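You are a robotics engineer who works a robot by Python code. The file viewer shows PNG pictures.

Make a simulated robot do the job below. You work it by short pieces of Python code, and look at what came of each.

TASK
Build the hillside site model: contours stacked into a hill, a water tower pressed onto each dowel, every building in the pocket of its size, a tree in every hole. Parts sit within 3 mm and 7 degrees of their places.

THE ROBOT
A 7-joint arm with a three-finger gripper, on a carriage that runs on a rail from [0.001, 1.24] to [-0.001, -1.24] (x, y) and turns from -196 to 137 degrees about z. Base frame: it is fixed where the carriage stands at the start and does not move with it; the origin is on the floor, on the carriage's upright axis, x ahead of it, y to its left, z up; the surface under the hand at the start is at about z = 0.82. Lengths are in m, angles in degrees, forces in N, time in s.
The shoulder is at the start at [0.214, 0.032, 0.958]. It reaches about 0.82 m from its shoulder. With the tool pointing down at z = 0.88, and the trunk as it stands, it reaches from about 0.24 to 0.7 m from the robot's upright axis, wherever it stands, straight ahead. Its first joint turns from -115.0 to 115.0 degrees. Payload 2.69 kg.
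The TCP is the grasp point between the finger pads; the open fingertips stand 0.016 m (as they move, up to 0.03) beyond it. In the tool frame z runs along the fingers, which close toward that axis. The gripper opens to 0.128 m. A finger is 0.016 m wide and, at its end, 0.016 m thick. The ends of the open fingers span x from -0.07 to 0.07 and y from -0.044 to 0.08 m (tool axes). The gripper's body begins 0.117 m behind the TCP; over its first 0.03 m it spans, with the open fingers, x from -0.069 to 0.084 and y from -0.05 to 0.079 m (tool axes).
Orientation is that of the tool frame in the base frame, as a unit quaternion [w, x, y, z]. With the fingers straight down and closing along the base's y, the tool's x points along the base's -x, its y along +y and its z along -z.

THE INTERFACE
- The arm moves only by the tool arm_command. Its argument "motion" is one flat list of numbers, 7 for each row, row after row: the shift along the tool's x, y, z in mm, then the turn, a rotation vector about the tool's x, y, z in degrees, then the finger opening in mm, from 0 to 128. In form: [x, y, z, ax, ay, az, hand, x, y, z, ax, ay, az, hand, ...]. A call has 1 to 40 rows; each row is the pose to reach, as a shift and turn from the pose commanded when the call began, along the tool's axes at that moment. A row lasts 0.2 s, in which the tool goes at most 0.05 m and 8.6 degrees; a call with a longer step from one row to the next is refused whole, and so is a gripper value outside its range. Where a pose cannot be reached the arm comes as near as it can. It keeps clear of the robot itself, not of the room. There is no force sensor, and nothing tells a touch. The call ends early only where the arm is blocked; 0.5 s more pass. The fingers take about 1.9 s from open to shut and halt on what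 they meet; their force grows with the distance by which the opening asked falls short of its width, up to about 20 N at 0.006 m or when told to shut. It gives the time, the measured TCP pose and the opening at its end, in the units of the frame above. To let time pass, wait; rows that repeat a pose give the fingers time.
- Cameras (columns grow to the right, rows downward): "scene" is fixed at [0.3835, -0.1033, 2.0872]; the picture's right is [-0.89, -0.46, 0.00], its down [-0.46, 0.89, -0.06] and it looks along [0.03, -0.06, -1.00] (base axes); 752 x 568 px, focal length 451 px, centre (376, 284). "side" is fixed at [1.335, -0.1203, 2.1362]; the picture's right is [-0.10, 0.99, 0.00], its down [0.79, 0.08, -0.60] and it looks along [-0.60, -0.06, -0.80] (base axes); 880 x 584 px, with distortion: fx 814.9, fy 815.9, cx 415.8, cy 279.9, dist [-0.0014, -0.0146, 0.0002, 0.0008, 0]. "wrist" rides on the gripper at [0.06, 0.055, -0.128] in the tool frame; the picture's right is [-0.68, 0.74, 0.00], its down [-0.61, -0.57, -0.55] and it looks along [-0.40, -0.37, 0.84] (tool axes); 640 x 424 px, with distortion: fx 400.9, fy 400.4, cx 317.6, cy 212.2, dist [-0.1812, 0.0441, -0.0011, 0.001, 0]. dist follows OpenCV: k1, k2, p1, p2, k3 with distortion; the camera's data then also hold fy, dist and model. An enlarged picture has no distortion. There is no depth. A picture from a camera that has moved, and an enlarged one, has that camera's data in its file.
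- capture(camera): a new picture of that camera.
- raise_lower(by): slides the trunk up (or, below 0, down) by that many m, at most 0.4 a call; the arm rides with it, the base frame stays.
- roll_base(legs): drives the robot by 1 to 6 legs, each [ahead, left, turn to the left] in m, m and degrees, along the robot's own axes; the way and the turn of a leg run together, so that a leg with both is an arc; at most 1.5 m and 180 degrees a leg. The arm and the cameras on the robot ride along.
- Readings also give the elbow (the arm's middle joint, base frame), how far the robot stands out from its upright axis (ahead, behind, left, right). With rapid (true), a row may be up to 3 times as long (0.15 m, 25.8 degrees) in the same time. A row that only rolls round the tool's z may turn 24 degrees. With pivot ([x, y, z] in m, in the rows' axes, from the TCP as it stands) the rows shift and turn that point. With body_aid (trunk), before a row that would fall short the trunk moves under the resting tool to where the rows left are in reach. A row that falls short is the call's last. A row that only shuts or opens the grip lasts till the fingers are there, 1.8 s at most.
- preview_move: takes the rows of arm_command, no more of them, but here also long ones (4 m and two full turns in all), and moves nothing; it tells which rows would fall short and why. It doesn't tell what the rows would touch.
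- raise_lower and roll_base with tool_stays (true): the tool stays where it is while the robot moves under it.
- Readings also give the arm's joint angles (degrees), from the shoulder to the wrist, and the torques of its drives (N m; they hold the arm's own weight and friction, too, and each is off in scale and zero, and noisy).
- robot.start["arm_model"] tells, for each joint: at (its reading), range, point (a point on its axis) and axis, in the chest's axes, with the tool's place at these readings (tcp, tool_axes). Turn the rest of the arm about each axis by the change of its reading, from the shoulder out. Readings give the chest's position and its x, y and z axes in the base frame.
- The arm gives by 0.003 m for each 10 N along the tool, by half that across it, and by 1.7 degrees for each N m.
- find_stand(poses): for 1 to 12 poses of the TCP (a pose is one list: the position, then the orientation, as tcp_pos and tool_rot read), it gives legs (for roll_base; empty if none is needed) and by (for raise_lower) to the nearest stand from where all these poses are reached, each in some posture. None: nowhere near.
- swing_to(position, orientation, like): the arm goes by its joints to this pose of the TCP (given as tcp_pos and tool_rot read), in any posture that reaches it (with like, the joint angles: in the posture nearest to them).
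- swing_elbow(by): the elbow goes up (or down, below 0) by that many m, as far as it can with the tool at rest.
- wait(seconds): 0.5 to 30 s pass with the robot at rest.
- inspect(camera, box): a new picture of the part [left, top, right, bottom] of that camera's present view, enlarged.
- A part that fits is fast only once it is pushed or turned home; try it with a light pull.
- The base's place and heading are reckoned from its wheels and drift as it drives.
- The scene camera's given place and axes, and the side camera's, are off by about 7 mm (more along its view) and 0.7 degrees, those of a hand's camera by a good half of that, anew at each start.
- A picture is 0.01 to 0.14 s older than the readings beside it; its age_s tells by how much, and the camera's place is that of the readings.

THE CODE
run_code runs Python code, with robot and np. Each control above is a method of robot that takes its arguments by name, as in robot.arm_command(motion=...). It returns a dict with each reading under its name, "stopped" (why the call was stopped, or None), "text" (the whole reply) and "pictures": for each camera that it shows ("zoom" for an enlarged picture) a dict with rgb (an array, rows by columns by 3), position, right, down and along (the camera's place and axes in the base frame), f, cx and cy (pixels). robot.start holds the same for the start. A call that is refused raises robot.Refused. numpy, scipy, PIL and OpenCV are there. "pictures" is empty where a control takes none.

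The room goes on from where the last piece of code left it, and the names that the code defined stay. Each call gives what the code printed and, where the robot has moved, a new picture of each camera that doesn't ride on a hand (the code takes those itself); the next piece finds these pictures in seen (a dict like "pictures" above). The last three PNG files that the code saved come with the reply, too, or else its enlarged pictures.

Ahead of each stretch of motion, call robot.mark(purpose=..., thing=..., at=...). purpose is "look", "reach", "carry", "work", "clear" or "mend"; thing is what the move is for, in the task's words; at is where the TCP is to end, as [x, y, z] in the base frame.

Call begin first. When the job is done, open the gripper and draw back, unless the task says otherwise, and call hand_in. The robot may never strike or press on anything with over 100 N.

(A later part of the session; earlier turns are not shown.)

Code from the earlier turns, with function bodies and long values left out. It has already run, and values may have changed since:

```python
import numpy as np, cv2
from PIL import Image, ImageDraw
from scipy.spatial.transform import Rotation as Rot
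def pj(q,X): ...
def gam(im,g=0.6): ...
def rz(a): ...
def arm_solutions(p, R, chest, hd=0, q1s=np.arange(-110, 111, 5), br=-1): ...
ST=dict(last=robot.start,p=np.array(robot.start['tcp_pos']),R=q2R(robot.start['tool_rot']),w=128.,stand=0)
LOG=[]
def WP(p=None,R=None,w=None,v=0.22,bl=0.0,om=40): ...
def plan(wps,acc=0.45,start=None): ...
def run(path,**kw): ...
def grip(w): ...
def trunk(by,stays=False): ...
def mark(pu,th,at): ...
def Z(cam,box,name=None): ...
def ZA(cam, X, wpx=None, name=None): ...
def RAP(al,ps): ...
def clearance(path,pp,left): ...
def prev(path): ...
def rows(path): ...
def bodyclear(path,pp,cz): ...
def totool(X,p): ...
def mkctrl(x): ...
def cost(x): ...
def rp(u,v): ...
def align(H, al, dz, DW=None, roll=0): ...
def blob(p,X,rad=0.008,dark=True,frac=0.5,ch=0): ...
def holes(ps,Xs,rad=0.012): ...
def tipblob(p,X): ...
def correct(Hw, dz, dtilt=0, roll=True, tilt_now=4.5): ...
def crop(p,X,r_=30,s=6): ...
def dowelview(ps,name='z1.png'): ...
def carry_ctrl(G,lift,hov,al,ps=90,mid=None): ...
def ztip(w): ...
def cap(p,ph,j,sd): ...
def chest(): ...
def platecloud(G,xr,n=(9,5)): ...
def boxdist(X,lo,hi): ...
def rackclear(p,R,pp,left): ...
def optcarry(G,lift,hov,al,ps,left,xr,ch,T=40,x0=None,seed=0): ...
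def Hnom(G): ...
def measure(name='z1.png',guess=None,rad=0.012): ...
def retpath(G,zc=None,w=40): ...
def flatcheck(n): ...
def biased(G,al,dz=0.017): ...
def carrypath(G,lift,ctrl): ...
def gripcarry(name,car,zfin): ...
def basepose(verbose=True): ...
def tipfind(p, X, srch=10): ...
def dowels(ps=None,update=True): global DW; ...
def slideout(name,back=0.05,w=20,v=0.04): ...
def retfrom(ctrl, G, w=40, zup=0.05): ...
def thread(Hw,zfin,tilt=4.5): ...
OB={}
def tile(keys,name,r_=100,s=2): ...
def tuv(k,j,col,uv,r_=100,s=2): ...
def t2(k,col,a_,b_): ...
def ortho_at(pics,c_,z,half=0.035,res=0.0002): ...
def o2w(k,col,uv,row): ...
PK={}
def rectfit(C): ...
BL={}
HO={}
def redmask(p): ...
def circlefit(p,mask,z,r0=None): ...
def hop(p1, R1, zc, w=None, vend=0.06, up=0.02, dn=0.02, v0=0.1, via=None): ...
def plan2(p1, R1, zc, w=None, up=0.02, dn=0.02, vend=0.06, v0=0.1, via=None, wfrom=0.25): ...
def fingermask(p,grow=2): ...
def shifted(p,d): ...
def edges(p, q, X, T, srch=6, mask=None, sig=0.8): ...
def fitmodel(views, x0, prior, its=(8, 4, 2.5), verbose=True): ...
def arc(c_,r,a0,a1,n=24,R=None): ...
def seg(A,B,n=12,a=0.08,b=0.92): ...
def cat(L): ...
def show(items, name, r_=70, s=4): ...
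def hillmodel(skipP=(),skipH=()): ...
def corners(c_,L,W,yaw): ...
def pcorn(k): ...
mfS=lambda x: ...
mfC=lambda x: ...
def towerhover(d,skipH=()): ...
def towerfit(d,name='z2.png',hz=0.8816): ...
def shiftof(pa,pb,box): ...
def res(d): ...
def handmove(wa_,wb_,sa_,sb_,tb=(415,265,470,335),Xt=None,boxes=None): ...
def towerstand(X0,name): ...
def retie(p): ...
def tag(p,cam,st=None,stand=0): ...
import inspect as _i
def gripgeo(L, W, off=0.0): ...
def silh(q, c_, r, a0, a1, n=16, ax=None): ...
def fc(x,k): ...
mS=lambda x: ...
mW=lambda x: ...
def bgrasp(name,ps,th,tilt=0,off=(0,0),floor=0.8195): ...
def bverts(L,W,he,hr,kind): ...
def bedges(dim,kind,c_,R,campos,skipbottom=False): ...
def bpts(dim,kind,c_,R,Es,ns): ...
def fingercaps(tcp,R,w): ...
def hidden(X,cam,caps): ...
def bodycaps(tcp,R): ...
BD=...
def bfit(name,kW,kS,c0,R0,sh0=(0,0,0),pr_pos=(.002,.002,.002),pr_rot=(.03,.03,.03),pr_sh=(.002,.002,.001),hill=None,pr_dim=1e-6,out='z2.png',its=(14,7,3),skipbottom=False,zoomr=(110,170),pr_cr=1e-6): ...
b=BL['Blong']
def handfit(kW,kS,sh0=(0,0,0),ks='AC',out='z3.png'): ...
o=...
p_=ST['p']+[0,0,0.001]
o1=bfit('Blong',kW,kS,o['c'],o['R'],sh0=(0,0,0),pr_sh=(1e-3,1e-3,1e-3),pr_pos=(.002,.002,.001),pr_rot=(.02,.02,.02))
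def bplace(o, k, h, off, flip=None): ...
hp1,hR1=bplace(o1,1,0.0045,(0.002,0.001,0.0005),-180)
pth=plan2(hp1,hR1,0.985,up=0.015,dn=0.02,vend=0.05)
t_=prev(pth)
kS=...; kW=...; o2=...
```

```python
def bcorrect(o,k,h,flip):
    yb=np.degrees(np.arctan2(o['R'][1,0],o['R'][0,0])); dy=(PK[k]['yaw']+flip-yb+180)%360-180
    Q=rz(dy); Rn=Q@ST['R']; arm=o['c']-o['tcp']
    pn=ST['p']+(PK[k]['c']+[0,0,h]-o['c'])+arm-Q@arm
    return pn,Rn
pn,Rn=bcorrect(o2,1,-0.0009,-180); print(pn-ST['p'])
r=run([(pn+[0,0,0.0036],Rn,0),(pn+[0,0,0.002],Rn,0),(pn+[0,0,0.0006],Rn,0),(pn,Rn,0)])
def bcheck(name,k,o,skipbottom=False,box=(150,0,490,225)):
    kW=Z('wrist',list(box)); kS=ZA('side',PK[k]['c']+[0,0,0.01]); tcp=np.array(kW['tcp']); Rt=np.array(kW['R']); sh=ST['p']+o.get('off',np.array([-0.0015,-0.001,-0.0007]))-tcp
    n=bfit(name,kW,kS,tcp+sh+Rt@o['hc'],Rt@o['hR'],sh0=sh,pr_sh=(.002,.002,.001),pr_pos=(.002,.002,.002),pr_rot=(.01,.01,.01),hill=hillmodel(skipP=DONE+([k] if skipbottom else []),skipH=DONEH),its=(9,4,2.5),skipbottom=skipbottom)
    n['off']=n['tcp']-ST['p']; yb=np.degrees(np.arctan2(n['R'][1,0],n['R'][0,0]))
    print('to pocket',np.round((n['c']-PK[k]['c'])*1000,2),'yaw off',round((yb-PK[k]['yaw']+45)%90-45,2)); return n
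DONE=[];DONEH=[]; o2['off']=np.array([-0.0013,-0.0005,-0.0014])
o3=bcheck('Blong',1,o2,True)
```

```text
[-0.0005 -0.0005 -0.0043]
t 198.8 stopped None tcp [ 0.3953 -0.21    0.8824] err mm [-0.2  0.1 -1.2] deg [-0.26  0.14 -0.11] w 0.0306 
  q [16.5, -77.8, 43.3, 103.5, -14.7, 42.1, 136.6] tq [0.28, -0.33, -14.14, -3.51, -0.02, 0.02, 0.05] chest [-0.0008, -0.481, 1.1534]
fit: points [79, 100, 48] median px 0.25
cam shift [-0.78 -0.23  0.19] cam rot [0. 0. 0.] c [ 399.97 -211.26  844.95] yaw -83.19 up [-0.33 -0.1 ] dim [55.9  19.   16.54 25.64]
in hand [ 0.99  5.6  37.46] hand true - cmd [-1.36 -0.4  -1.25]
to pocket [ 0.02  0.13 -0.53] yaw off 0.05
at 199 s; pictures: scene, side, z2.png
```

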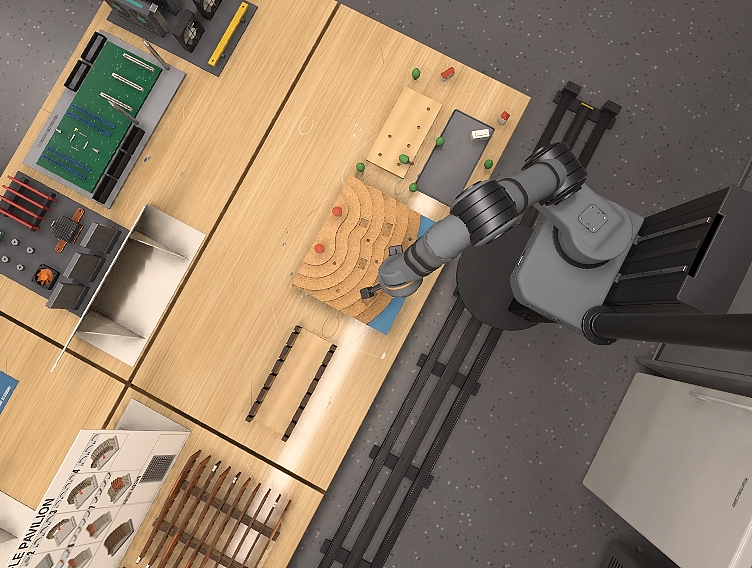

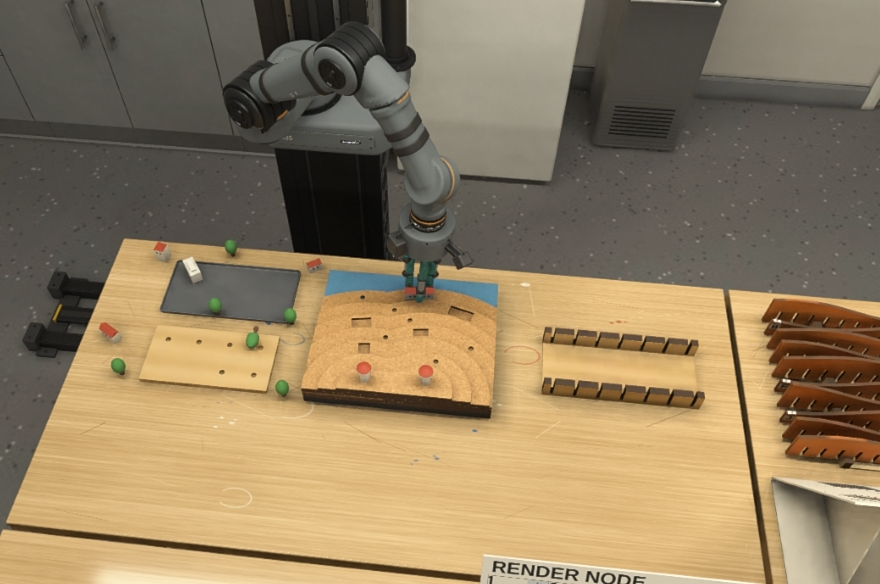

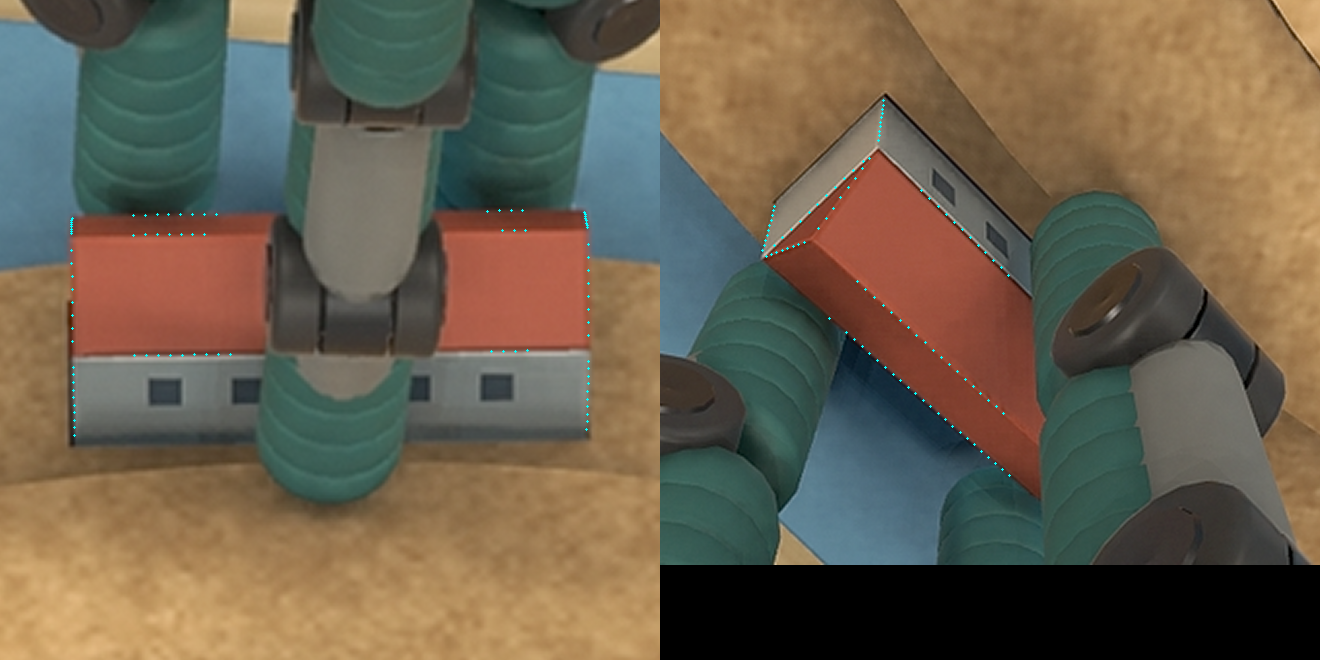

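```python
mark('clear','long building',ST['p']+[0,0,0.03])
grip(46)
DONE.append(1)
kW=Z('wrist',[150,0,490,225]); kS=ZA('side',PK[1]['c']+[0,0,0.01])
o4=bfit('Blong',kW,kS,PK[1]['c']-[0,0,0.0045],rz(PK[1]['yaw']-180),sh0=o3['tcp']-np.array(kW['tcp']),pr_sh=(.001,.001,.001),pr_pos=(.001,.001,.002),pr_rot=(.02,.02,.01),hill=hillmodel(skipP=DONE),its=(9,4,2.5),skipbottom=True)
print('to pocket',(o4['c']-PK[1]['c'])*1000)
T_={'Bsmall':([0.3366,-0.4341,0.86],122.2),'P4':([0.4981,-0.1988,0.902],96.5),'Bwhite':([0.3789,-0.676,0.868],36.6),'P2':([0.4392,-0.1271,0.891],74),'Bmed':([0.5416,-0.7949,0.863],59.6),'P3':([0.4823,-0.3138,0.895],99),'Btall':([0.3421,-0.7497,0.868],77),'P5':([0.5468,-0.2985,0.912],96.1)}
for dz in (0,-0.1):
  print('trunk',dz)
  for n,(p,ps) in T_.items():
    s=[(m,q) for m,q in arm_solutions(np.array(p),RAP(0,ps),np.array(chest())+[0,0,dz],br=1) if q[0] in (0,15,30,45)]
    print(n,[np.round(q).astype(int).tolist() for m,q in s])
```

```text
t 199.6 stopped None tcp [ 0.3953 -0.2101  0.8824] err mm [-0.2 -0.  -1.2] deg [-0.26  0.14 -0.11] w 0.0458 
  q [16.5, -77.8, 43.4, 103.5, -14.7, 42.1, 136.6] tq [-0.23, 0.13, -14.03, -3.87, -0.05, 0.11, 0.02] chest [-0.0008, -0.481, 1.1534]
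fit: points [82, 133, 38] median px 0.24
cam shift [-0.96 -0.46 -0.58] cam rot [0. 0. 0.] c [ 399.93 -211.73  841.13] yaw -83.12 up [-0.3   0.26] dim [55.9  19.   16.54 25.64]
in hand [ 1.03  5.75 40.56] hand true - cmd [-1.57 -0.73 -1.98]
to pocket [-0.0106 -0.3391 -4.3427]
trunk 0
Bsmall [[0, -21, 36, 169, 173, 29, -108], [15, -50, 34, 163, 175, 20, -92], [30, -72, 33, 155, 178, 9, -83], [45, -89, 34, 145, 0, 1, 101]]
P4 [[0, -45, 43, 97, -12, 46, 116], [15, -63, 49, 85, -14, 54, 117], [30, -80, 56, 68, -18, 66, 116], [45, -95, 69, 40, -24, 84, 109]]
Bwhite [[0, 50, 33, 139, -2, 9, 91], [15, 28, 32, 145, -1, 3, 100], [30, 2, 31, 148, 0, 1, 111], [45, -23, 32, 146, -1, 3, 121]]
P2 [[0, -58, 48, 90, -13, 49, 151], [15, -75, 54, 75, -16, 59, 150], [30, -91, 64, 53, -21, 74, 146]]
Bmed [[0, 44, 57, 77, -14, 54, 62], [15, 25, 53, 86, -12, 47, 69], [30, 4, 52, 90, -12, 44, 75], [45, -16, 52, 89, -12, 46, 80]]
P3 [[0, -32, 33, 123, -7, 28, 106], [15, -52, 37, 115, -8, 33, 110], [30, -71, 41, 104, -10, 41, 111], [45, -87, 47, 90, -13, 50, 110]]
Btall [[0, 65, 37, 128, -5, 18, 34], [15, 45, 34, 136, -3, 11, 40], [30, 22, 32, 142, -2, 6, 49], [45, -2, 32, 144, -1, 5, 59]]
P5 [[0, -29, 39, 104, -11, 44, 101], [15, -49, 43, 95, -13, 49, 105], [30, -67, 48, 82, -15, 58, 105], [45, -83, 57, 64, -19, 69, 103]]
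trunk -0.1
Bsmall [[0, -21, -5, 163, -7, 26, 73], [15, -50, -1, 158, -7, 26, 86], [30, -72, 5, 150, -7, 29, 92], [45, -89, 11, 141, -8, 33, 93]]
P4 [[0, -45, 32, 90, -19, 68, 110], [15, -63, 39, 78, -21, 75, 111], [30, -80, 48, 59, -25, 86, 108]]
Bwhite [[0, 50, 13, 134, -10, 38, 83], [15, 28, 9, 141, -9, 35, 92], [30, 2, 7, 143, -9, 34, 102], [45, -23, 9, 141, -9, 35, 113]]
P2 [[0, -58, 37, 84, -19, 69, 145], [15, -75, 45, 68, -22, 79, 144], [30, -91, 57, 43, -29, 95, 138]]
Bmed [[0, 44, 46, 73, -20, 71, 57], [15, 25, 41, 83, -18, 65, 63], [30, 4, 40, 87, -17, 63, 69], [45, -16, 40, 85, -17, 64, 74]]
P3 [[0, -32, 18, 116, -14, 53, 99], [15, -52, 23, 109, -15, 56, 103], [30, -71, 29, 98, -17, 62, 105], [45, -87, 37, 84, -19, 70, 103]]
Btall [[0, 65, 19, 124, -11, 43, 27], [15, 45, 14, 132, -10, 39, 33], [30, 22, 11, 138, -9, 36, 41], [45, -2, 10, 139, -9, 36, 51]]
P5 [[0, -29, 28, 96, -18, 66, 95], [15, -49, 32, 87, -20, 71, 98], [30, -67, 40, 74, -22, 79, 98], [45, -83, 50, 53, -27, 92, 95]]
at 200 s; pictures: scene, side, z2.png
```

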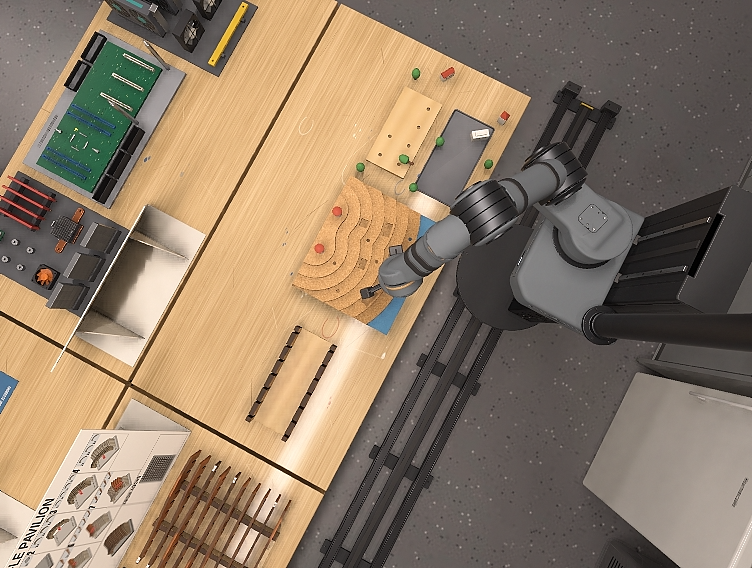

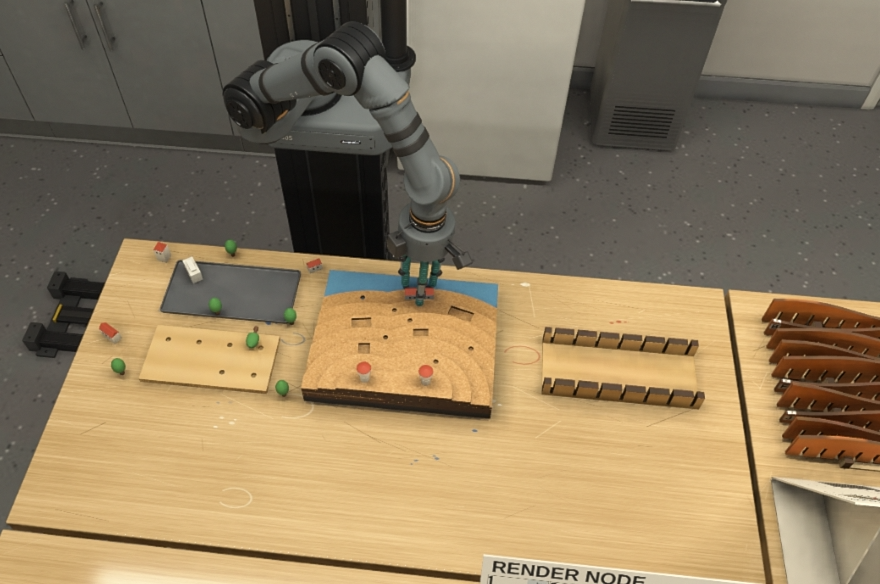

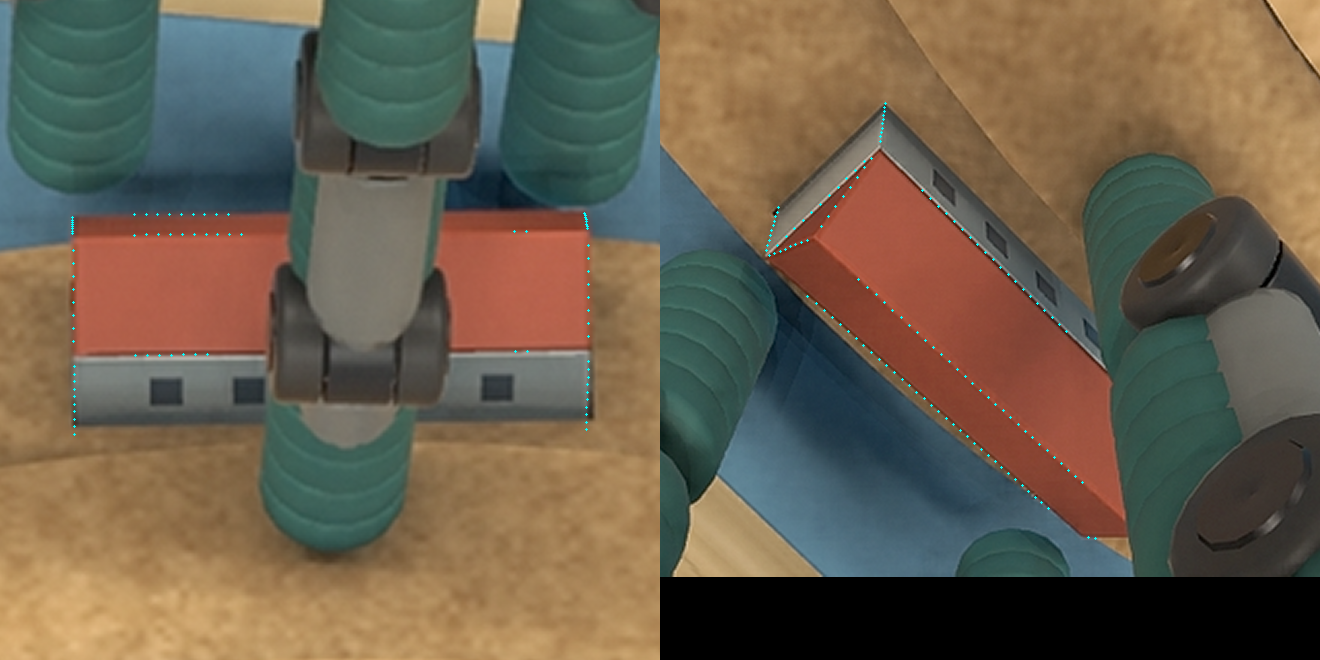

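```python
print(type(LOG),len(LOG)); 
last=None
for e in LOG:
    e=e if isinstance(e,dict) else e[0]
    try:
        s=(np.round(e['tcp_pos'],3).tolist(),np.round(e['joint angles']).astype(int).tolist(),np.round(e['chest position'],2).tolist())
        if last is None or np.linalg.norm(np.array(s[0])-last)>0.03: print(e['time_s'],*s); last=np.array(s[0])
    except Exception as ex: print(type(e),str(e)[:200]); break
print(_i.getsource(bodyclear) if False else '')
```

```text
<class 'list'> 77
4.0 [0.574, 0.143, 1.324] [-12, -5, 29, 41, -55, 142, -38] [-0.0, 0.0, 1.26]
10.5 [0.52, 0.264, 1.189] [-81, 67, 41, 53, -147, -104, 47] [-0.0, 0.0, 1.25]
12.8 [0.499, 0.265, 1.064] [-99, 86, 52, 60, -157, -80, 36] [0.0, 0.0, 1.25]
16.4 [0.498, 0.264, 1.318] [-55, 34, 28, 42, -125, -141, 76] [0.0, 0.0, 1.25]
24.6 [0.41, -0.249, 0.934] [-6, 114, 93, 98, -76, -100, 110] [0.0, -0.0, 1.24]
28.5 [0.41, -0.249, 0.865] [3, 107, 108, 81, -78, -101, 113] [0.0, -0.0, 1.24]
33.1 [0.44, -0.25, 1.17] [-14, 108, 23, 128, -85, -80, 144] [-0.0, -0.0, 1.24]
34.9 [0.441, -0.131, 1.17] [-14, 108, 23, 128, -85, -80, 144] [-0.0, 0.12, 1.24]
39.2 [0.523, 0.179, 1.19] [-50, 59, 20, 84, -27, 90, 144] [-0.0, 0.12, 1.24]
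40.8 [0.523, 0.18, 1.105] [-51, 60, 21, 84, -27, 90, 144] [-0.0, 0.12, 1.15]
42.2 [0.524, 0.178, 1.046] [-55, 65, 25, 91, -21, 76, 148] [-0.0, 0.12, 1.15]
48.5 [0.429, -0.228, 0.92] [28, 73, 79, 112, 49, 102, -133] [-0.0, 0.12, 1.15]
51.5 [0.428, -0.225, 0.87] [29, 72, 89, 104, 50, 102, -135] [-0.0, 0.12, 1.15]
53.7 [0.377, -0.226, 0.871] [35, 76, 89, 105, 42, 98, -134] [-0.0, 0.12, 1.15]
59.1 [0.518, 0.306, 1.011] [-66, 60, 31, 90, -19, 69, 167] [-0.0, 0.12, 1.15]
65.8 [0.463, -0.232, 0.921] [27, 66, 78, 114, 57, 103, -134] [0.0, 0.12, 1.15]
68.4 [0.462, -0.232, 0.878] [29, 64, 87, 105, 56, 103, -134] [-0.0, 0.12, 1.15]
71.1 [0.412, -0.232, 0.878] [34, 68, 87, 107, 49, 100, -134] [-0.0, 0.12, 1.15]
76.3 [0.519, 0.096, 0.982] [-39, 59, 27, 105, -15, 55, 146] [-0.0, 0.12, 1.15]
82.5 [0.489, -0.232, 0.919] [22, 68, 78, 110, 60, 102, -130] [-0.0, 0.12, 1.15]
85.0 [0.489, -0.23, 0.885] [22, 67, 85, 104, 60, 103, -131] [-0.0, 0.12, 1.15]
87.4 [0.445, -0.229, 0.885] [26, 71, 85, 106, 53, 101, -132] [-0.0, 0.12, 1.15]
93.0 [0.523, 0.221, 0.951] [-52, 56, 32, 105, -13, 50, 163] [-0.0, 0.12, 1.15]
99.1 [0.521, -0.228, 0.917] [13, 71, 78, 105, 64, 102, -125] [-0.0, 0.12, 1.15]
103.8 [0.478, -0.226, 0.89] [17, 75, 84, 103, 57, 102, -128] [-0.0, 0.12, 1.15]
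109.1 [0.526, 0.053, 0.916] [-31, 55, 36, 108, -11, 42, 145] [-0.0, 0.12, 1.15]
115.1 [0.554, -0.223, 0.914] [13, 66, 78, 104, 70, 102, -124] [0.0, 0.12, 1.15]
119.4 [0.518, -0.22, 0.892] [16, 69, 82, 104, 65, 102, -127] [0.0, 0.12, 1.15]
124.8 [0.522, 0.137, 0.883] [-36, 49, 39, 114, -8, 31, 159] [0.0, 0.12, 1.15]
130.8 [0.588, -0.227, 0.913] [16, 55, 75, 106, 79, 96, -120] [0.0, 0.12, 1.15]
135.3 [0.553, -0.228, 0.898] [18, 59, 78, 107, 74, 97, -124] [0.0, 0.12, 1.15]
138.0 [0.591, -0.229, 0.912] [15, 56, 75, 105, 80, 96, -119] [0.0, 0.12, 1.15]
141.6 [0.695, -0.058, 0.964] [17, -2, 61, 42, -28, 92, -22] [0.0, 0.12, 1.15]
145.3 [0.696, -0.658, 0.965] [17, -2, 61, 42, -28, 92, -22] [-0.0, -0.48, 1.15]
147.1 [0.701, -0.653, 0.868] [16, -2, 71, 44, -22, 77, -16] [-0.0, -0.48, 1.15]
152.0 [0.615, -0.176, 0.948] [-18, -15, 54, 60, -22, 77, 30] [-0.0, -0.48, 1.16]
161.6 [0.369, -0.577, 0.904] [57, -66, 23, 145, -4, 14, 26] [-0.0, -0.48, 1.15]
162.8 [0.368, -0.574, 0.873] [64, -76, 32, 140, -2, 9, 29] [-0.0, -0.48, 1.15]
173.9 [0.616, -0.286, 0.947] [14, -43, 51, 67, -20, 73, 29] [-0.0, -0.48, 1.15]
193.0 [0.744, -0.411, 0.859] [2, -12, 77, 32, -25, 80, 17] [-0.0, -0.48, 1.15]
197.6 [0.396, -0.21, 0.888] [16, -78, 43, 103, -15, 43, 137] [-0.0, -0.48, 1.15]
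at 200 s; pictures: none, as the robot has not moved
```

```python
def Rlev(az,t):
    z=rz(az)@[np.cos(np.radians(t)),0,-np.sin(np.radians(t))]; y=rz(az)@[np.sin(np.radians(t)),0,np.cos(np.radians(t))]; return np.stack([np.cross(y,z),y,z],1)
for dz in (0,-0.1):
  for k in (1,2,3,5):
    for az in (-45,-30,-15,0,15,30):
        R=Rlev(az,15); p=HO[k]+[0,0,0.024]-R[:,2]*0.024; c_=np.array(chest())+[0,0,dz]
        s=[(m,q) for m,q in arm_solutions(p,R,c_,br=1)]
        Wc=p-0.28*R[:,2]-c_
        if s:
            m,q=max(s,key=lambda x:x[0]); print(dz,k,az,'wrist rel',np.round(Wc,2),round(m),np.round(q), [int(q[0]) for m,q in s if m>5][::3])
print(robot.start['text'][:1500])
```

```text
0 1 -45 wrist rel [ 0.21  0.37 -0.21] 49 [ -10.  -81.   78.   98.  -71.   93. -121.] [-105, -90, -75, -60, -45, -30, -15, 0, 15, 30]
0 1 -30 wrist rel [ 0.16  0.31 -0.21] 38 [  -5.  -95.   77.  109.  -75.   84. -109.] [-105, -90, -75, -60, -45, -30, -15, 0, 15, 30]
0 1 -15 wrist rel [ 0.13  0.24 -0.21] 26 [   0. -109.   78.  120.  -83.   77.  -96.] [-45, -30, -15, 0, 15]
0 1 0 wrist rel [ 0.12  0.16 -0.21] 14 [   0. -120.   82.  133.  -93.   71.  -75.] [-20, -5, 10]
0 1 15 wrist rel [ 0.13  0.08 -0.21] 0 [  -5. -135.   93.  144. -101.   62.  -47.] []
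0 1 30 wrist rel [ 0.16  0.01 -0.21] -4 [  40. -139.   92.  144. -156.  121.  -81.] []
0 2 -45 wrist rel [ 0.24  0.43 -0.2 ] 49 [ -35.  -47.   77.   97.  -80.   94. -123.] [-105, -90, -75, -60, -45, -30, -15, 0]
0 2 -30 wrist rel [ 0.19  0.37 -0.2 ] 49 [ -10.  -84.   77.   97.  -83.   94. -123.] [-105, -90, -75, -60, -45, -30, -15, 0, 15, 30]
0 2 -15 wrist rel [ 0.16  0.3  -0.2 ] 36 [  -5.  -96.   76.  111.  -91.   86. -108.] [-105, -90, -75, -60, -45, -30, -15, 0, 15, 30]
0 2 0 wrist rel [ 0.15  0.23 -0.2 ] 25 [   5. -110.   76.  122. -105.   84.  -96.] [-105, -30, -15, 0, 15, 30]
0 2 15 wrist rel [ 0.16  0.15 -0.2 ] 15 [  15. -120.   79.  132. -126.   92.  -85.] [-5, 10, 25]
0 2 30 wrist rel [ 0.19  0.08 -0.2 ] 9 [-100.  126.   82.  136.   86.  120. -161.] [-105]
0 3 -45 wrist rel [ 0.26  0.47 -0.19] 47 [ -65.   -2.   76.   96.  -94.   93. -125.] [-105, -90, -75, -60, -45, -30, -15]
0 3 -30 wrist rel [ 0.22  0.41 -0.19] 47 [ -20.  -69.   76.   96.  -88.   94. -125.] [-105, -90, -75, -60, -45, -30, -15, 0, 15]
0 3 -15 wrist rel [ 0.19  0.33 -0.19] 42 [  -5.  -90.   75.  105.  -96.   89. -117.] [-105, -90, -75, -60, -45, -30, -15, 0, 15, 30]
0 3 0 wrist rel [ 0.18  0.26 -0.19] 30 [   5. -103.   75.  117. -110.   88. -104.] [-45, -30, -15, 0, 15, 30]
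0 3 15 wrist rel [ 0.19  0.18 -0.19] 20 [  20. -115.   76.  125. -133.   95.  -98.] [-105, 0, 15, 30]
0 3 30 wrist rel [ 0.22  0.11 -0.19] 12 [-100.  113.   79.  135.   94.  125. -157.] [-105]
0 5 -45 wrist rel [ 0.32  0.59 -0.19] -3 [ -70.    5.   96.   34. -105.  117. -175.] []
0 5 -30 wrist rel [ 0.27  0.53 -0.19] 31 [ -70.    2.   80.   78. -106.   94. -141.] [-105, -90, -75, -60, -45, -30]
0 5 -15 wrist rel [ 0.24  0.45 -0.19] 48 [ -45.  -34.   75.   98. -111.   90. -124.] [-105, -90, -75, -60, -45, -30, -15, 0]
0 5 0 wrist rel [ 0.23  0.38 -0.19] 47 [ -10.  -77.   75.   97. -117.   89. -124.] [-90, -75, -60, -45, -30, -15, 0, 15, 30]
0 5 15 wrist rel [ 0.24  0.3  -0.19] 30 [  15. -100.   75.   99. -134.   87. -121.] [-35, -20, -5, 10, 25, 40]
0 5 30 wrist rel [ 0.27  0.23 -0.19] 18 [ -90.   70.   75.  129.  127.  123. -137.] [-105, -90, -75, -60, -45, 40, 55]
-0.1 1 -45 wrist rel [ 0.21  0.37 -0.11] 40 [  -5.  -86.   60.  107.  -74.  102. -131.] [-105, -90, -75, -60, -45, -30, -15, 0, 15, 30]
-0.1 1 -30 wrist rel [ 0.16  0.31 -0.11] 31 [   5. -104.   58.  115.  -78.   95. -124.] [-35, -20, -5, 10, 25]
-0.1 1 -15 wrist rel [ 0.13  0.24 -0.11] 18 [  10. -117.   56.  128.  -84.   86. -111.] [-10, 5, 20]
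-0.1 1 0 wrist rel [ 0.12  0.16 -0.11] 5 [  15. -129.   57.  142.  -95.   81.  -95.] [15]
-0.1 1 15 wrist rel [ 0.13  0.08 -0.11] -6 [  30. -141.   60.  152. -119.   88.  -83.] []
-0.1 1 30 wrist rel [ 0.16  0.01 -0.11] -7 [ -80.  142.   62.  154.   70.   92. -155.] []
-0.1 2 -45 wrist rel [ 0.24  0.43 -0.1 ] 39 [ -30.  -53.   59.  106.  -81.  102. -133.] [-105, -90, -75, -60, -45, -30, -15, 0]
-0.1 2 -30 wrist rel [ 0.19  0.37 -0.1 ] 38 [  -5.  -89.   59.  105.  -85.  101. -134.] [-105, -90, -75, -60, -45, -30, -15, 0, 15, 30]
-0.1 2 -15 wrist rel [ 0.16  0.3  -0.1 ] 30 [   5. -105.   57.  117.  -92.   93. -124.] [-30, -15, 0, 15, 30]
-0.1 2 0 wrist rel [ 0.15  0.23 -0.1 ] 17 [  15. -118.   55.  129. -104.   88. -112.] [-5, 10, 25]
-0.1 2 15 wrist rel [ 0.16  0.15 -0.1 ] 6 [  30. -129.   55.  139. -127.   92. -103.] [25]
-0.1 2 30 wrist rel [ 0.19  0.08 -0.1 ] 0 [-110.  130.   57.  147.   96.  111. -144.] []
-0.1 3 -45 wrist rel [ 0.26  0.47 -0.09] 39 [ -60.  -10.   58.  108.  -92.   98. -133.] [-105, -90, -75, -60, -45, -30, -15, 15]
-0.1 3 -30 wrist rel [ 0.22  0.41 -0.09] 39 [ -20.  -69.   58.  108.  -89.   99. -133.] [-105, -90, -75, -60, -45, -30, -15, 0, 15]
-0.1 3 -15 wrist rel [ 0.19  0.33 -0.09] 35 [   5. -100.   57.  109.  -96.   96. -132.] [-105, -45, -30, -15, 0, 15, 30]
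-0.1 3 0 wrist rel [ 0.18  0.26 -0.09] 23 [  15. -112.   55.  122. -109.   90. -120.] [-10, 5, 20, 35]
-0.1 3 15 wrist rel [ 0.19  0.18 -0.09] 13 [  30. -122.   54.  133. -131.   91. -111.] [15, 30]
-0.1 3 30 wrist rel [ 0.22  0.11 -0.09] 2 [-110.  120.   54.  144.  107.  109. -137.] []
-0.1 5 -45 wrist rel [ 0.32  0.59 -0.09] 9 [ -35.  -41.   85.   32. -115.  139.  163.] [-100]
-0.1 5 -30 wrist rel [ 0.27  0.53 -0.09] 25 [ -70.    2.   62.   90. -105.   96. -147.] [-105, -90, -75, -60, -45, -30]
-0.1 5 -15 wrist rel [ 0.24  0.45 -0.09] 38 [ -40.  -40.   57.  107. -108.   92. -134.] [-105, -90, -75, -60, -45, -30, -15, 0]
-0.1 5 0 wrist rel [ 0.23  0.38 -0.09] 38 [ -10.  -77.   56.  109. -115.   89. -131.] [-105, -90, -75, -60, -45, -30, -15, 0, 15, 30]
-0.1 5 15 wrist rel [ 0.24  0.3  -0.09] 34 [  15. -100.   56.  111. -130.   84. -127.] [-30, -15, 0, 15, 30, 45]
-0.1 5 30 wrist rel [ 0.27  0.23 -0.09] 12 [  50. -123.   58.  104. -152.   73. -124.] [-105, 20, 35, 50]
time_s: 0.0
tcp_pos: [0.5735, 0.1431, 1.0441]
tool_rot: [0.0, 0.001, 1.0, 0.0]
gripper_width: 0.1281
joint angles: [-11.7, -5.4, 28.8, 41.7, -54.8, 141.1, -37.7]
joint torques: [-0.55, 0.01, -12.77, -4.89, 0.07, 0.1, 0.01]
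elbow: [0.3765, 0.0818, 1.2162]
trunk travel left (down, up): [-0.595, 0.395]
robot x, y, heading: [-0.0022, 0.0024, -0.3]
stands out: [0.655, 0.218, 1.45, 1.45]
chest position: [-0.0006, -0.0002, 0.9776]
chest axes: [[1.0, -0.0001, 0.0], [0.0001, 1.0, 0.0], [0.0, 0.0, 1.0]]
at 200 s; pictures: none, as the robot has not moved
```

```python
def foot(pics,c_,z,ps,w,half=0.06,res=0.00025,extra=()):
    im=Image.fromarray(gam(ortho_at(pics,c_,z,half,res),0.8)); d=ImageDraw.Draw(im); rf=w/2+0.008
    for az,col in ((90,'red'),(-30,'cyan'),(210,'cyan')):
        X=np.array(c_[:2])+rf*np.array([np.cos(np.radians(ps-az)),np.sin(np.radians(ps-az))]); u=(X[1]-c_[1]+half)/res; v=(X[0]-c_[0]+half)/res; rr=0.008/res
        d.ellipse([u-rr,v-rr,u+rr,v+rr],outline=col)
    return np.array(im)
ims=[]
for n,ps,w in (('Bsmall',122.2,0.038),('Bwhite',36.6,0.046),('Bmed',59.6,0.044),('Btall',77,0.040)):
    g,R_=bgrasp(n,ps,0.01); ims.append(foot([ZA('side',BL[n]['c'],170)],g,0.828,ps,w))
Image.fromarray(np.vstack([np.hstack(ims[:2]),np.hstack(ims[2:])])).save('z1.png')
```

```text
at 200 s; pictures: z1.png
```

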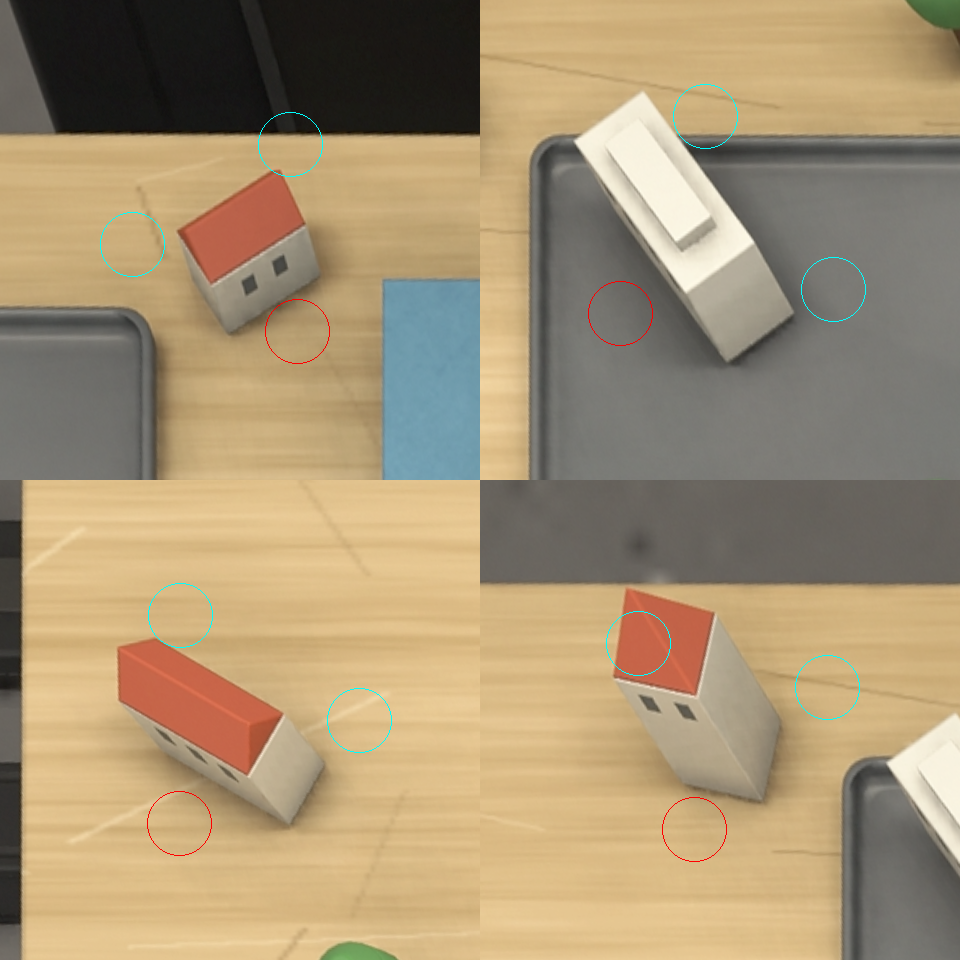

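```python
BL['Bsmall']['W']=0.016
gS,RS=bgrasp('Bsmall',122.2,0.0105,0,(0.0015,0.0015)); print(gS)
top=gS+[0,0,0.125]
pth=plan([WP(ST['p']+[0,0,0.03],v=0.12,bl=0.02),WP((ST['p']*0.7+top*0.3)*[1,1,0]+[0,0,0.965],Rot.from_rotvec(Rot.from_matrix(RS@ST['R'].T).as_rotvec()*0.3).as_matrix()@ST['R'],bl=0.05,w=40),WP(top,RS,w=40)])
t_=prev(pth); print(len(pth),t_)
if 'every row is in reach' in t_:
    mark('reach','small building',gS); r=run(pth)
    if not r['stopped']:
        r=trunk(-0.10)
        kW=Z('wrist',[130,0,510,252]); kS=ZA('side',BL['Bsmall']['c']); b=BL['Bsmall']
        BD['Bsmall']=([0.028,0.016,0.0165,0.0246],'gable')
        o=bfit('Bsmall',kW,kS,[*b['c'][:2],0.8213],rz(b['yaw']),sh0=(-0.001,-0.001,-0.0005),pr_pos=(.001,.001,.0005),pr_rot=(1e-4,1e-4,.03),pr_dim=0.0007)
```

```text
[ 0.3341 -0.4351  0.86  ]
9 every row is in reach
t 201.8 stopped None tcp [ 0.3318 -0.4335  0.9847] err mm [-2.3  1.6 -0.3] deg [ 0.26 -0.01  0.16] w 0.0398 
  q [42.8, -86.6, 4.6, 141.0, -9.9, 39.8, 90.8] tq [-0.71, 0.55, -6.6, -4.24, -0.06, 0.09, 0.02] chest [-0.0009, -0.481, 1.1534]
t 203.6 stopped None tcp [ 0.3339 -0.434   0.885 ] err mm [-0.2  1.1  0. ] deg [0.16 0.04 0.16] w 0.0398 
  q [43.1, -86.9, 5.0, 140.6, -10.1, 39.9, 91.0] tq [0.08, 0.22, -6.72, -3.7, 0.09, -0.07, 0.06] chest [-0.0011, -0.4807, 1.0547]
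fit: points [95, 109] median px 0.28
cam shift [-1.74 -1.11  0.83] cam rot [0. 0. 0.] c [ 336.77 -434.07  821.19] yaw 122.54 up [-0.  0.] dim [28.05 15.98 16.52 26.15]
in hand [-2.04  4.95 64.54] hand true - cmd [-2.59 -0.04  0.73]
at 204 s; pictures: scene, side, z2.png
```

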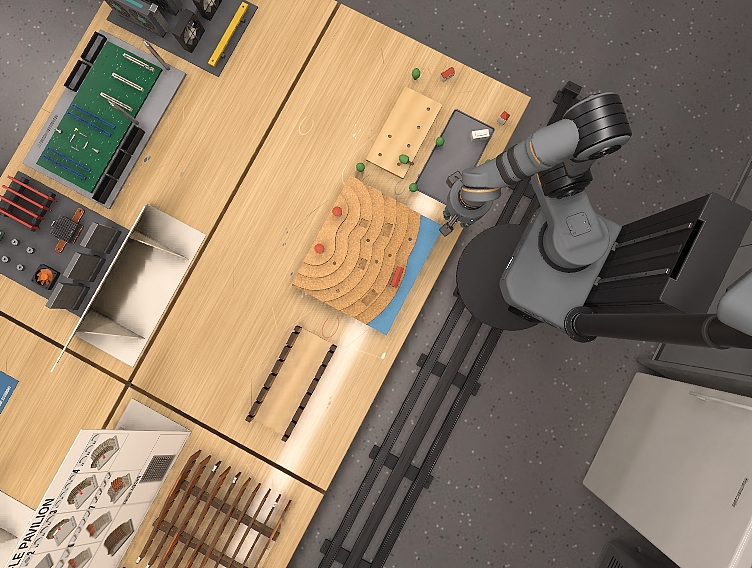

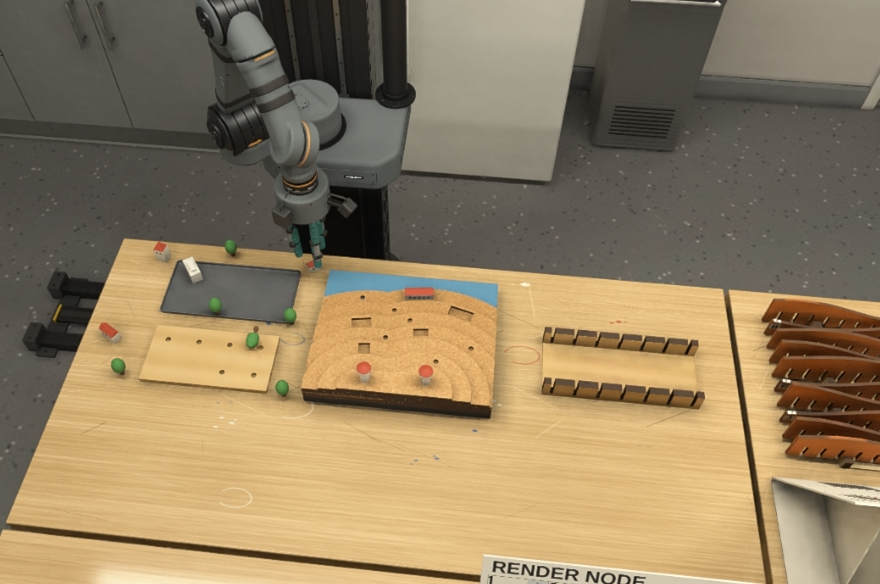

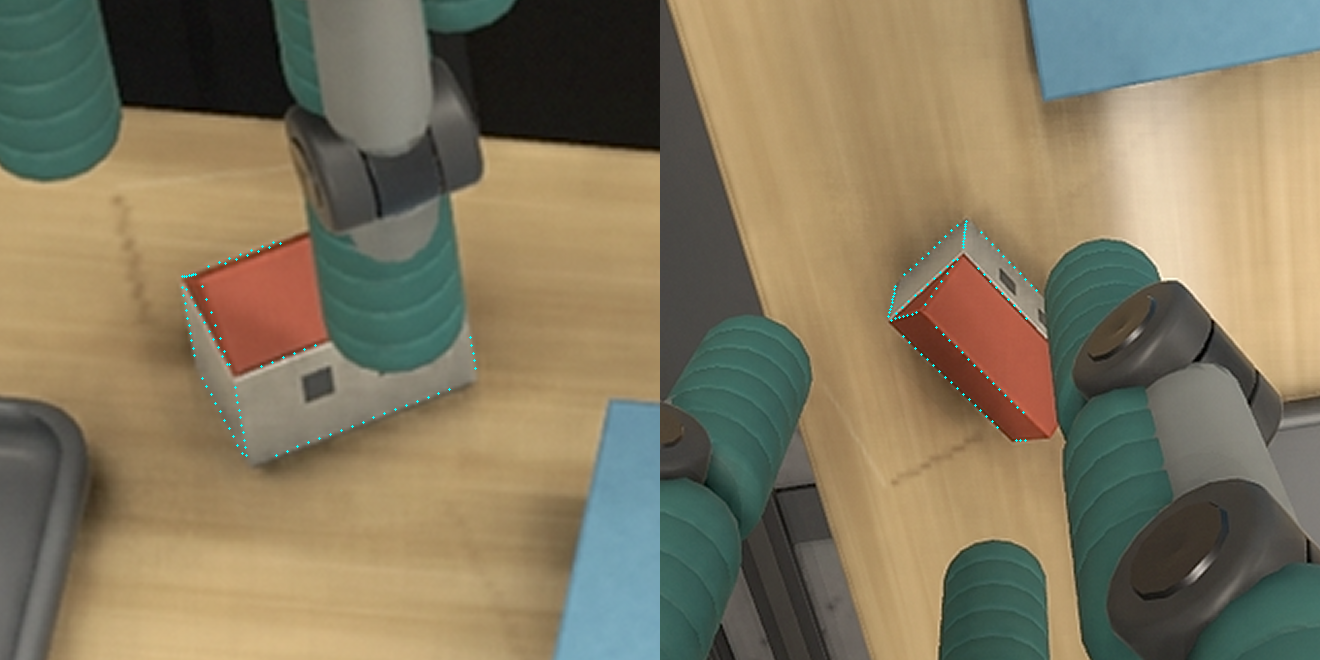

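```python
BD['Bsmall']=([0.028,0.016,0.01652,0.0261],'gable')
def bgrab(name,o,zh,w):
    L,W=BD[name][0][:2]; r_,yc,op,_=gripgeo(L*1000,W*1000)
    yb=np.degrees(np.arctan2(o['hR'][1,0],o['hR'][0,0])); yb=(yb+45)%90-45
    Rn=ST['R']@rz(yb); pn=ST['p']+o['Rh']@o['hc']-Rn@[0,yc/1000,zh]; print('move',(pn-ST['p'])*1000,'turn',yb)
    mid=pn.copy(); mid[2]=ST['p'][2]*0.6+pn[2]*0.4
    pth=plan([WP(mid,Rn,v=0.08,bl=0.005),WP(pn,Rn,v=0.06)])
    r=run(pth+[(pn,Rn,0)])
    kW=Z('wrist',[150,20,490,245]); kS=ZA('side',o['c']+[0,0,0.01]); sh=o['tcp']-(o['cmd'])+pn-np.array(kW['tcp'])
    n=bfit(name,kW,kS,o['c'],o['R'],sh0=sh,pr_sh=(1e-3,1e-3,1e-3),pr_pos=(.002,.002,.001),pr_rot=(.02,.02,.04)); return n
o['cmd']=ST['p'].copy()
o1=bgrab('Bsmall',o,0.0378,40); print(np.round(o1['hR'],3))
```

```text
move [  1.2907  -1.4478 -26.743 ] turn -0.26513694374278174
t 205.4 stopped None tcp [ 0.333  -0.4365  0.859 ] err mm [-2.4  0.   0.7] deg [ 0.16  0.05 -0.11] w 0.0213 
  q [41.9, -85.1, 8.5, 143.7, -8.0, 32.3, 92.4] tq [-0.18, 0.09, -7.25, -3.51, 0.01, 0.0, 0.04] chest [-0.0013, -0.4806, 1.0508]
fit: points [56, 64] median px 0.65
cam shift [  2.95  -3.02 -10.85] cam rot [0. 0. 0.] c [ 338.47 -431.24  820.94] yaw 104.94 up [1.05 1.33] dim [28.   16.   16.52 26.1 ]
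in hand [ 5.57  6.15 26.59] hand true - cmd [  0.86  -2.76 -10.75]
[[ 0.954  0.299  0.012]
 [ 0.299 -0.954  0.028]
 [ 0.02  -0.023 -1.   ]]
at 205 s; pictures: scene, side, z2.png
```

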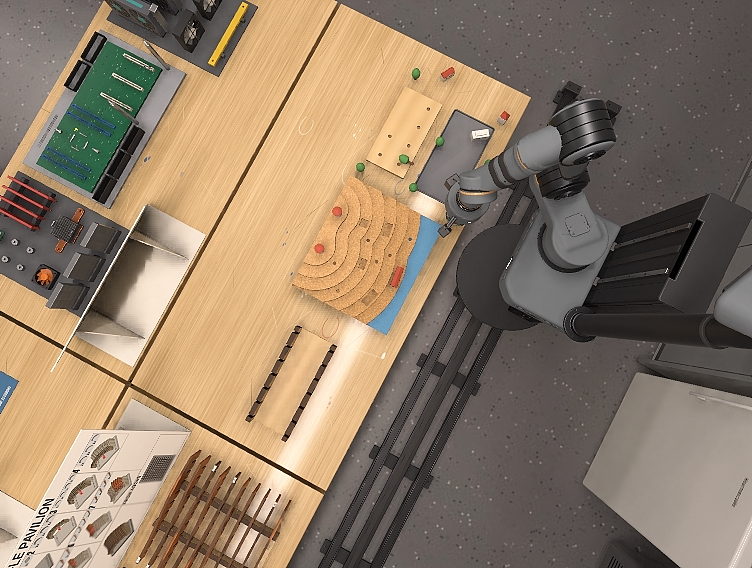

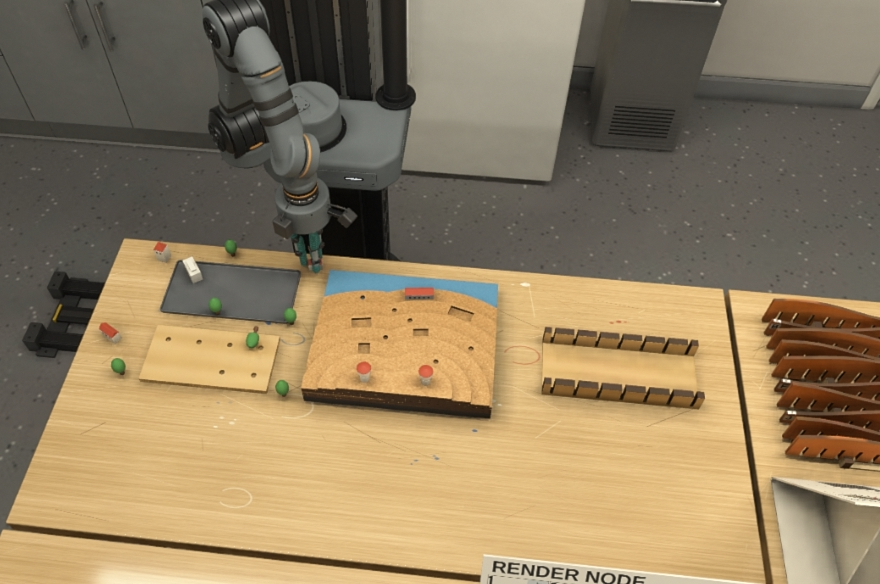

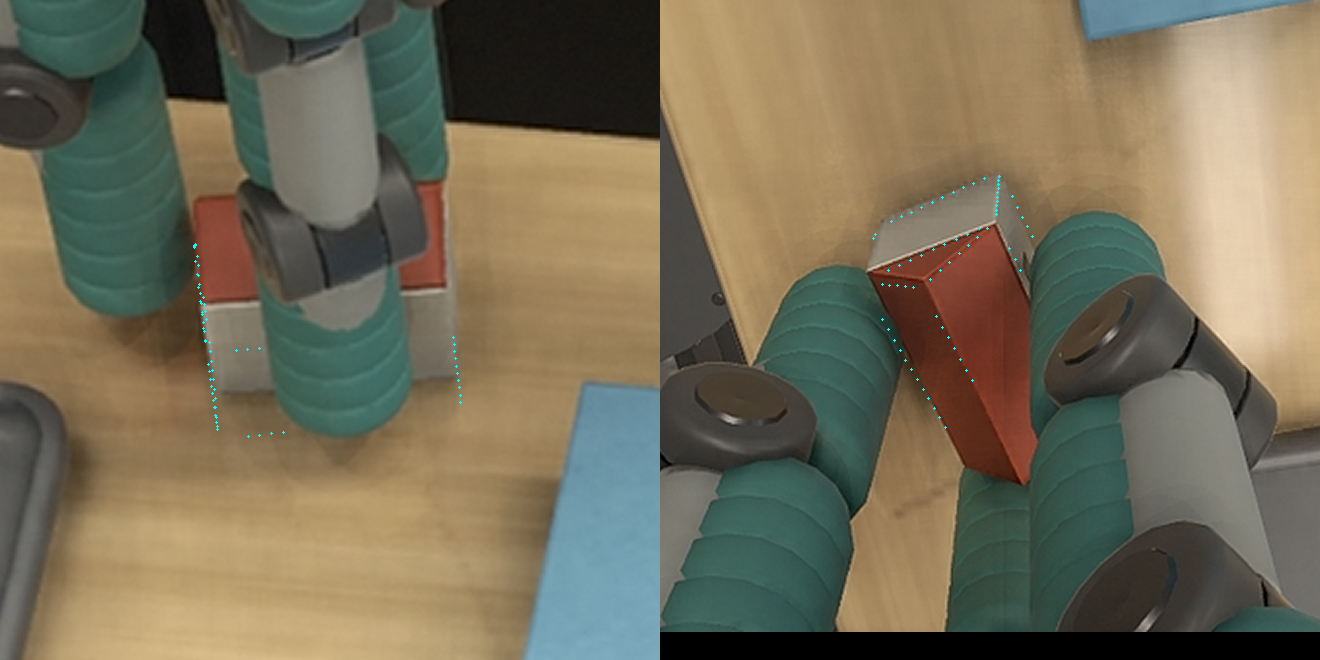

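```python
kW=Z('wrist',[150,20,490,245]); kS=ZA('side',o['c']+[0,0,0.01])
sh=o['tcp']-o['cmd']+ST['p']-np.array(kW['tcp']); print(sh)
def bsearch(name,kW,sh,c0,yaws,span=0.006,step=0.001):
    # coarse search on the red roof's outline in the wrist picture
    dim,kind=BD[name]; q=shifted(kW,sh); im=np.asarray(kW['rgb']).astype(float); red=(im[...,0]>im[...,1]*1.7)&(im[...,0]>im[...,2]*1.7); fm=fingermask(kW)
    V=bverts(*dim,kind)[0][4:]; best=(-1e9,)
    for yw in yaws:
        for dx in np.arange(-span,span+1e-6,step):
            for dy in np.arange(-span,span+1e-6,step):
                uv=pj(q,V@rz(yw).T+np.array(c0)+[dx,dy,0]); m=np.zeros(red.shape,np.uint8); cv2.fillConvexPoly(m,cv2.convexHull(np.round(uv).astype(np.int32)),1); m=m>0
                s=(m&red).sum()-0.5*(m&~red&~fm).sum()
                if s>best[0]: best=(s,yw,np.array(c0)+[dx,dy,0])
    return best
bs_=bsearch('Bsmall',kW,sh,o['c'],range(92,112,3)); print(bs_)
o1=bfit('Bsmall',kW,kS,bs_[2],rz(bs_[1]),sh0=sh,pr_sh=(1e-3,1e-3,1e-3),pr_pos=(.002,.002,.001),pr_rot=(.02,.02,.04),its=(8,4,2.5)); print(np.round(o1['hR'],3))
```

```text
[-0.0005 -0.0003  0.0006]
(np.float64(6775.0), 101, array([ 0.3328, -0.4321,  0.8212]))
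fit: points [39, 87] median px 0.23
cam shift [-0.6  -0.46  0.54] cam rot [0. 0. 0.] c [ 332.95 -432.12  821.62] yaw 101.31 up [0.19 0.41] dim [28.   16.   16.52 26.1 ]
in hand [ 3.7   2.64 37.28] hand true - cmd [-2.69 -0.2   0.64]
[[ 0.933  0.359  0.007]
 [ 0.359 -0.933  0.007]
 [ 0.009 -0.004 -1.   ]]
at 205 s; pictures: z2.png
```

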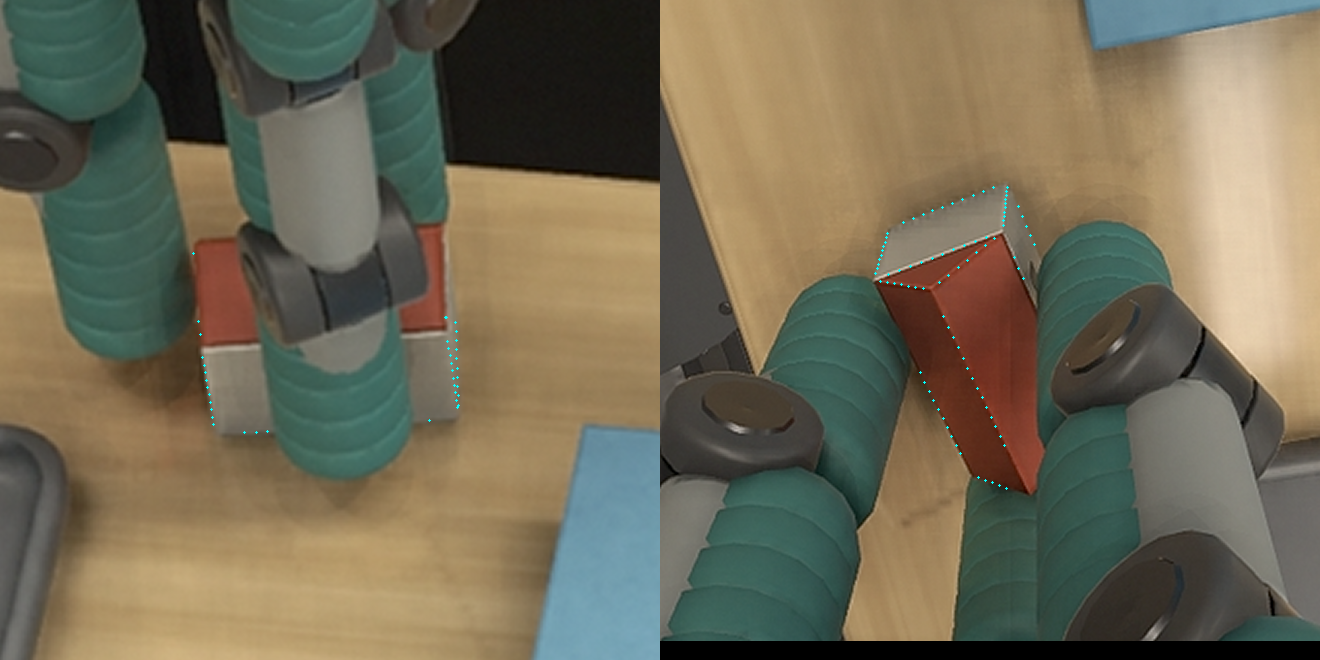

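```python
hs_=Z('side',[320,285,500,405]); ims=[]
hp,hR=bplace(o1,4,0.0045,(0.0015,0.001,0.0),0); print(hp,hR)
ims.append(foot([hs_],hp-[0.0015,0.001,0],0.8696,117.5,0.036))
for k,n,w in ((2,'Bwhite',0.046),(3,'Bmed',0.042),(5,'Btall',0.04)):
    yc=gripgeo(BL[n]['L']*1000,BL[n]['W']*1000)[1]/1000
    ims.append(foot([hs_],PK[k]['c']-RAP(0,PK[k]['yaw'])@[0,yc,0],PK[k]['c'][2]+0.006,PK[k]['yaw'],w))
im=np.vstack([np.hstack(ims[:2]),np.hstack(ims[2:])]).astype(float); im=np.clip((im-im.mean((0,1)))*2+im.mean((0,1))*0.8,0,255).astype(np.uint8)
Image.fromarray(im).save('z1.png')
```

```text
[ 0.4989 -0.2026  0.9053] [[-0.4624  0.8867  0.0028]
 [ 0.8867  0.4624  0.0089]
 [ 0.0066  0.0066 -1.    ]]
at 205 s; pictures: z1.png
```

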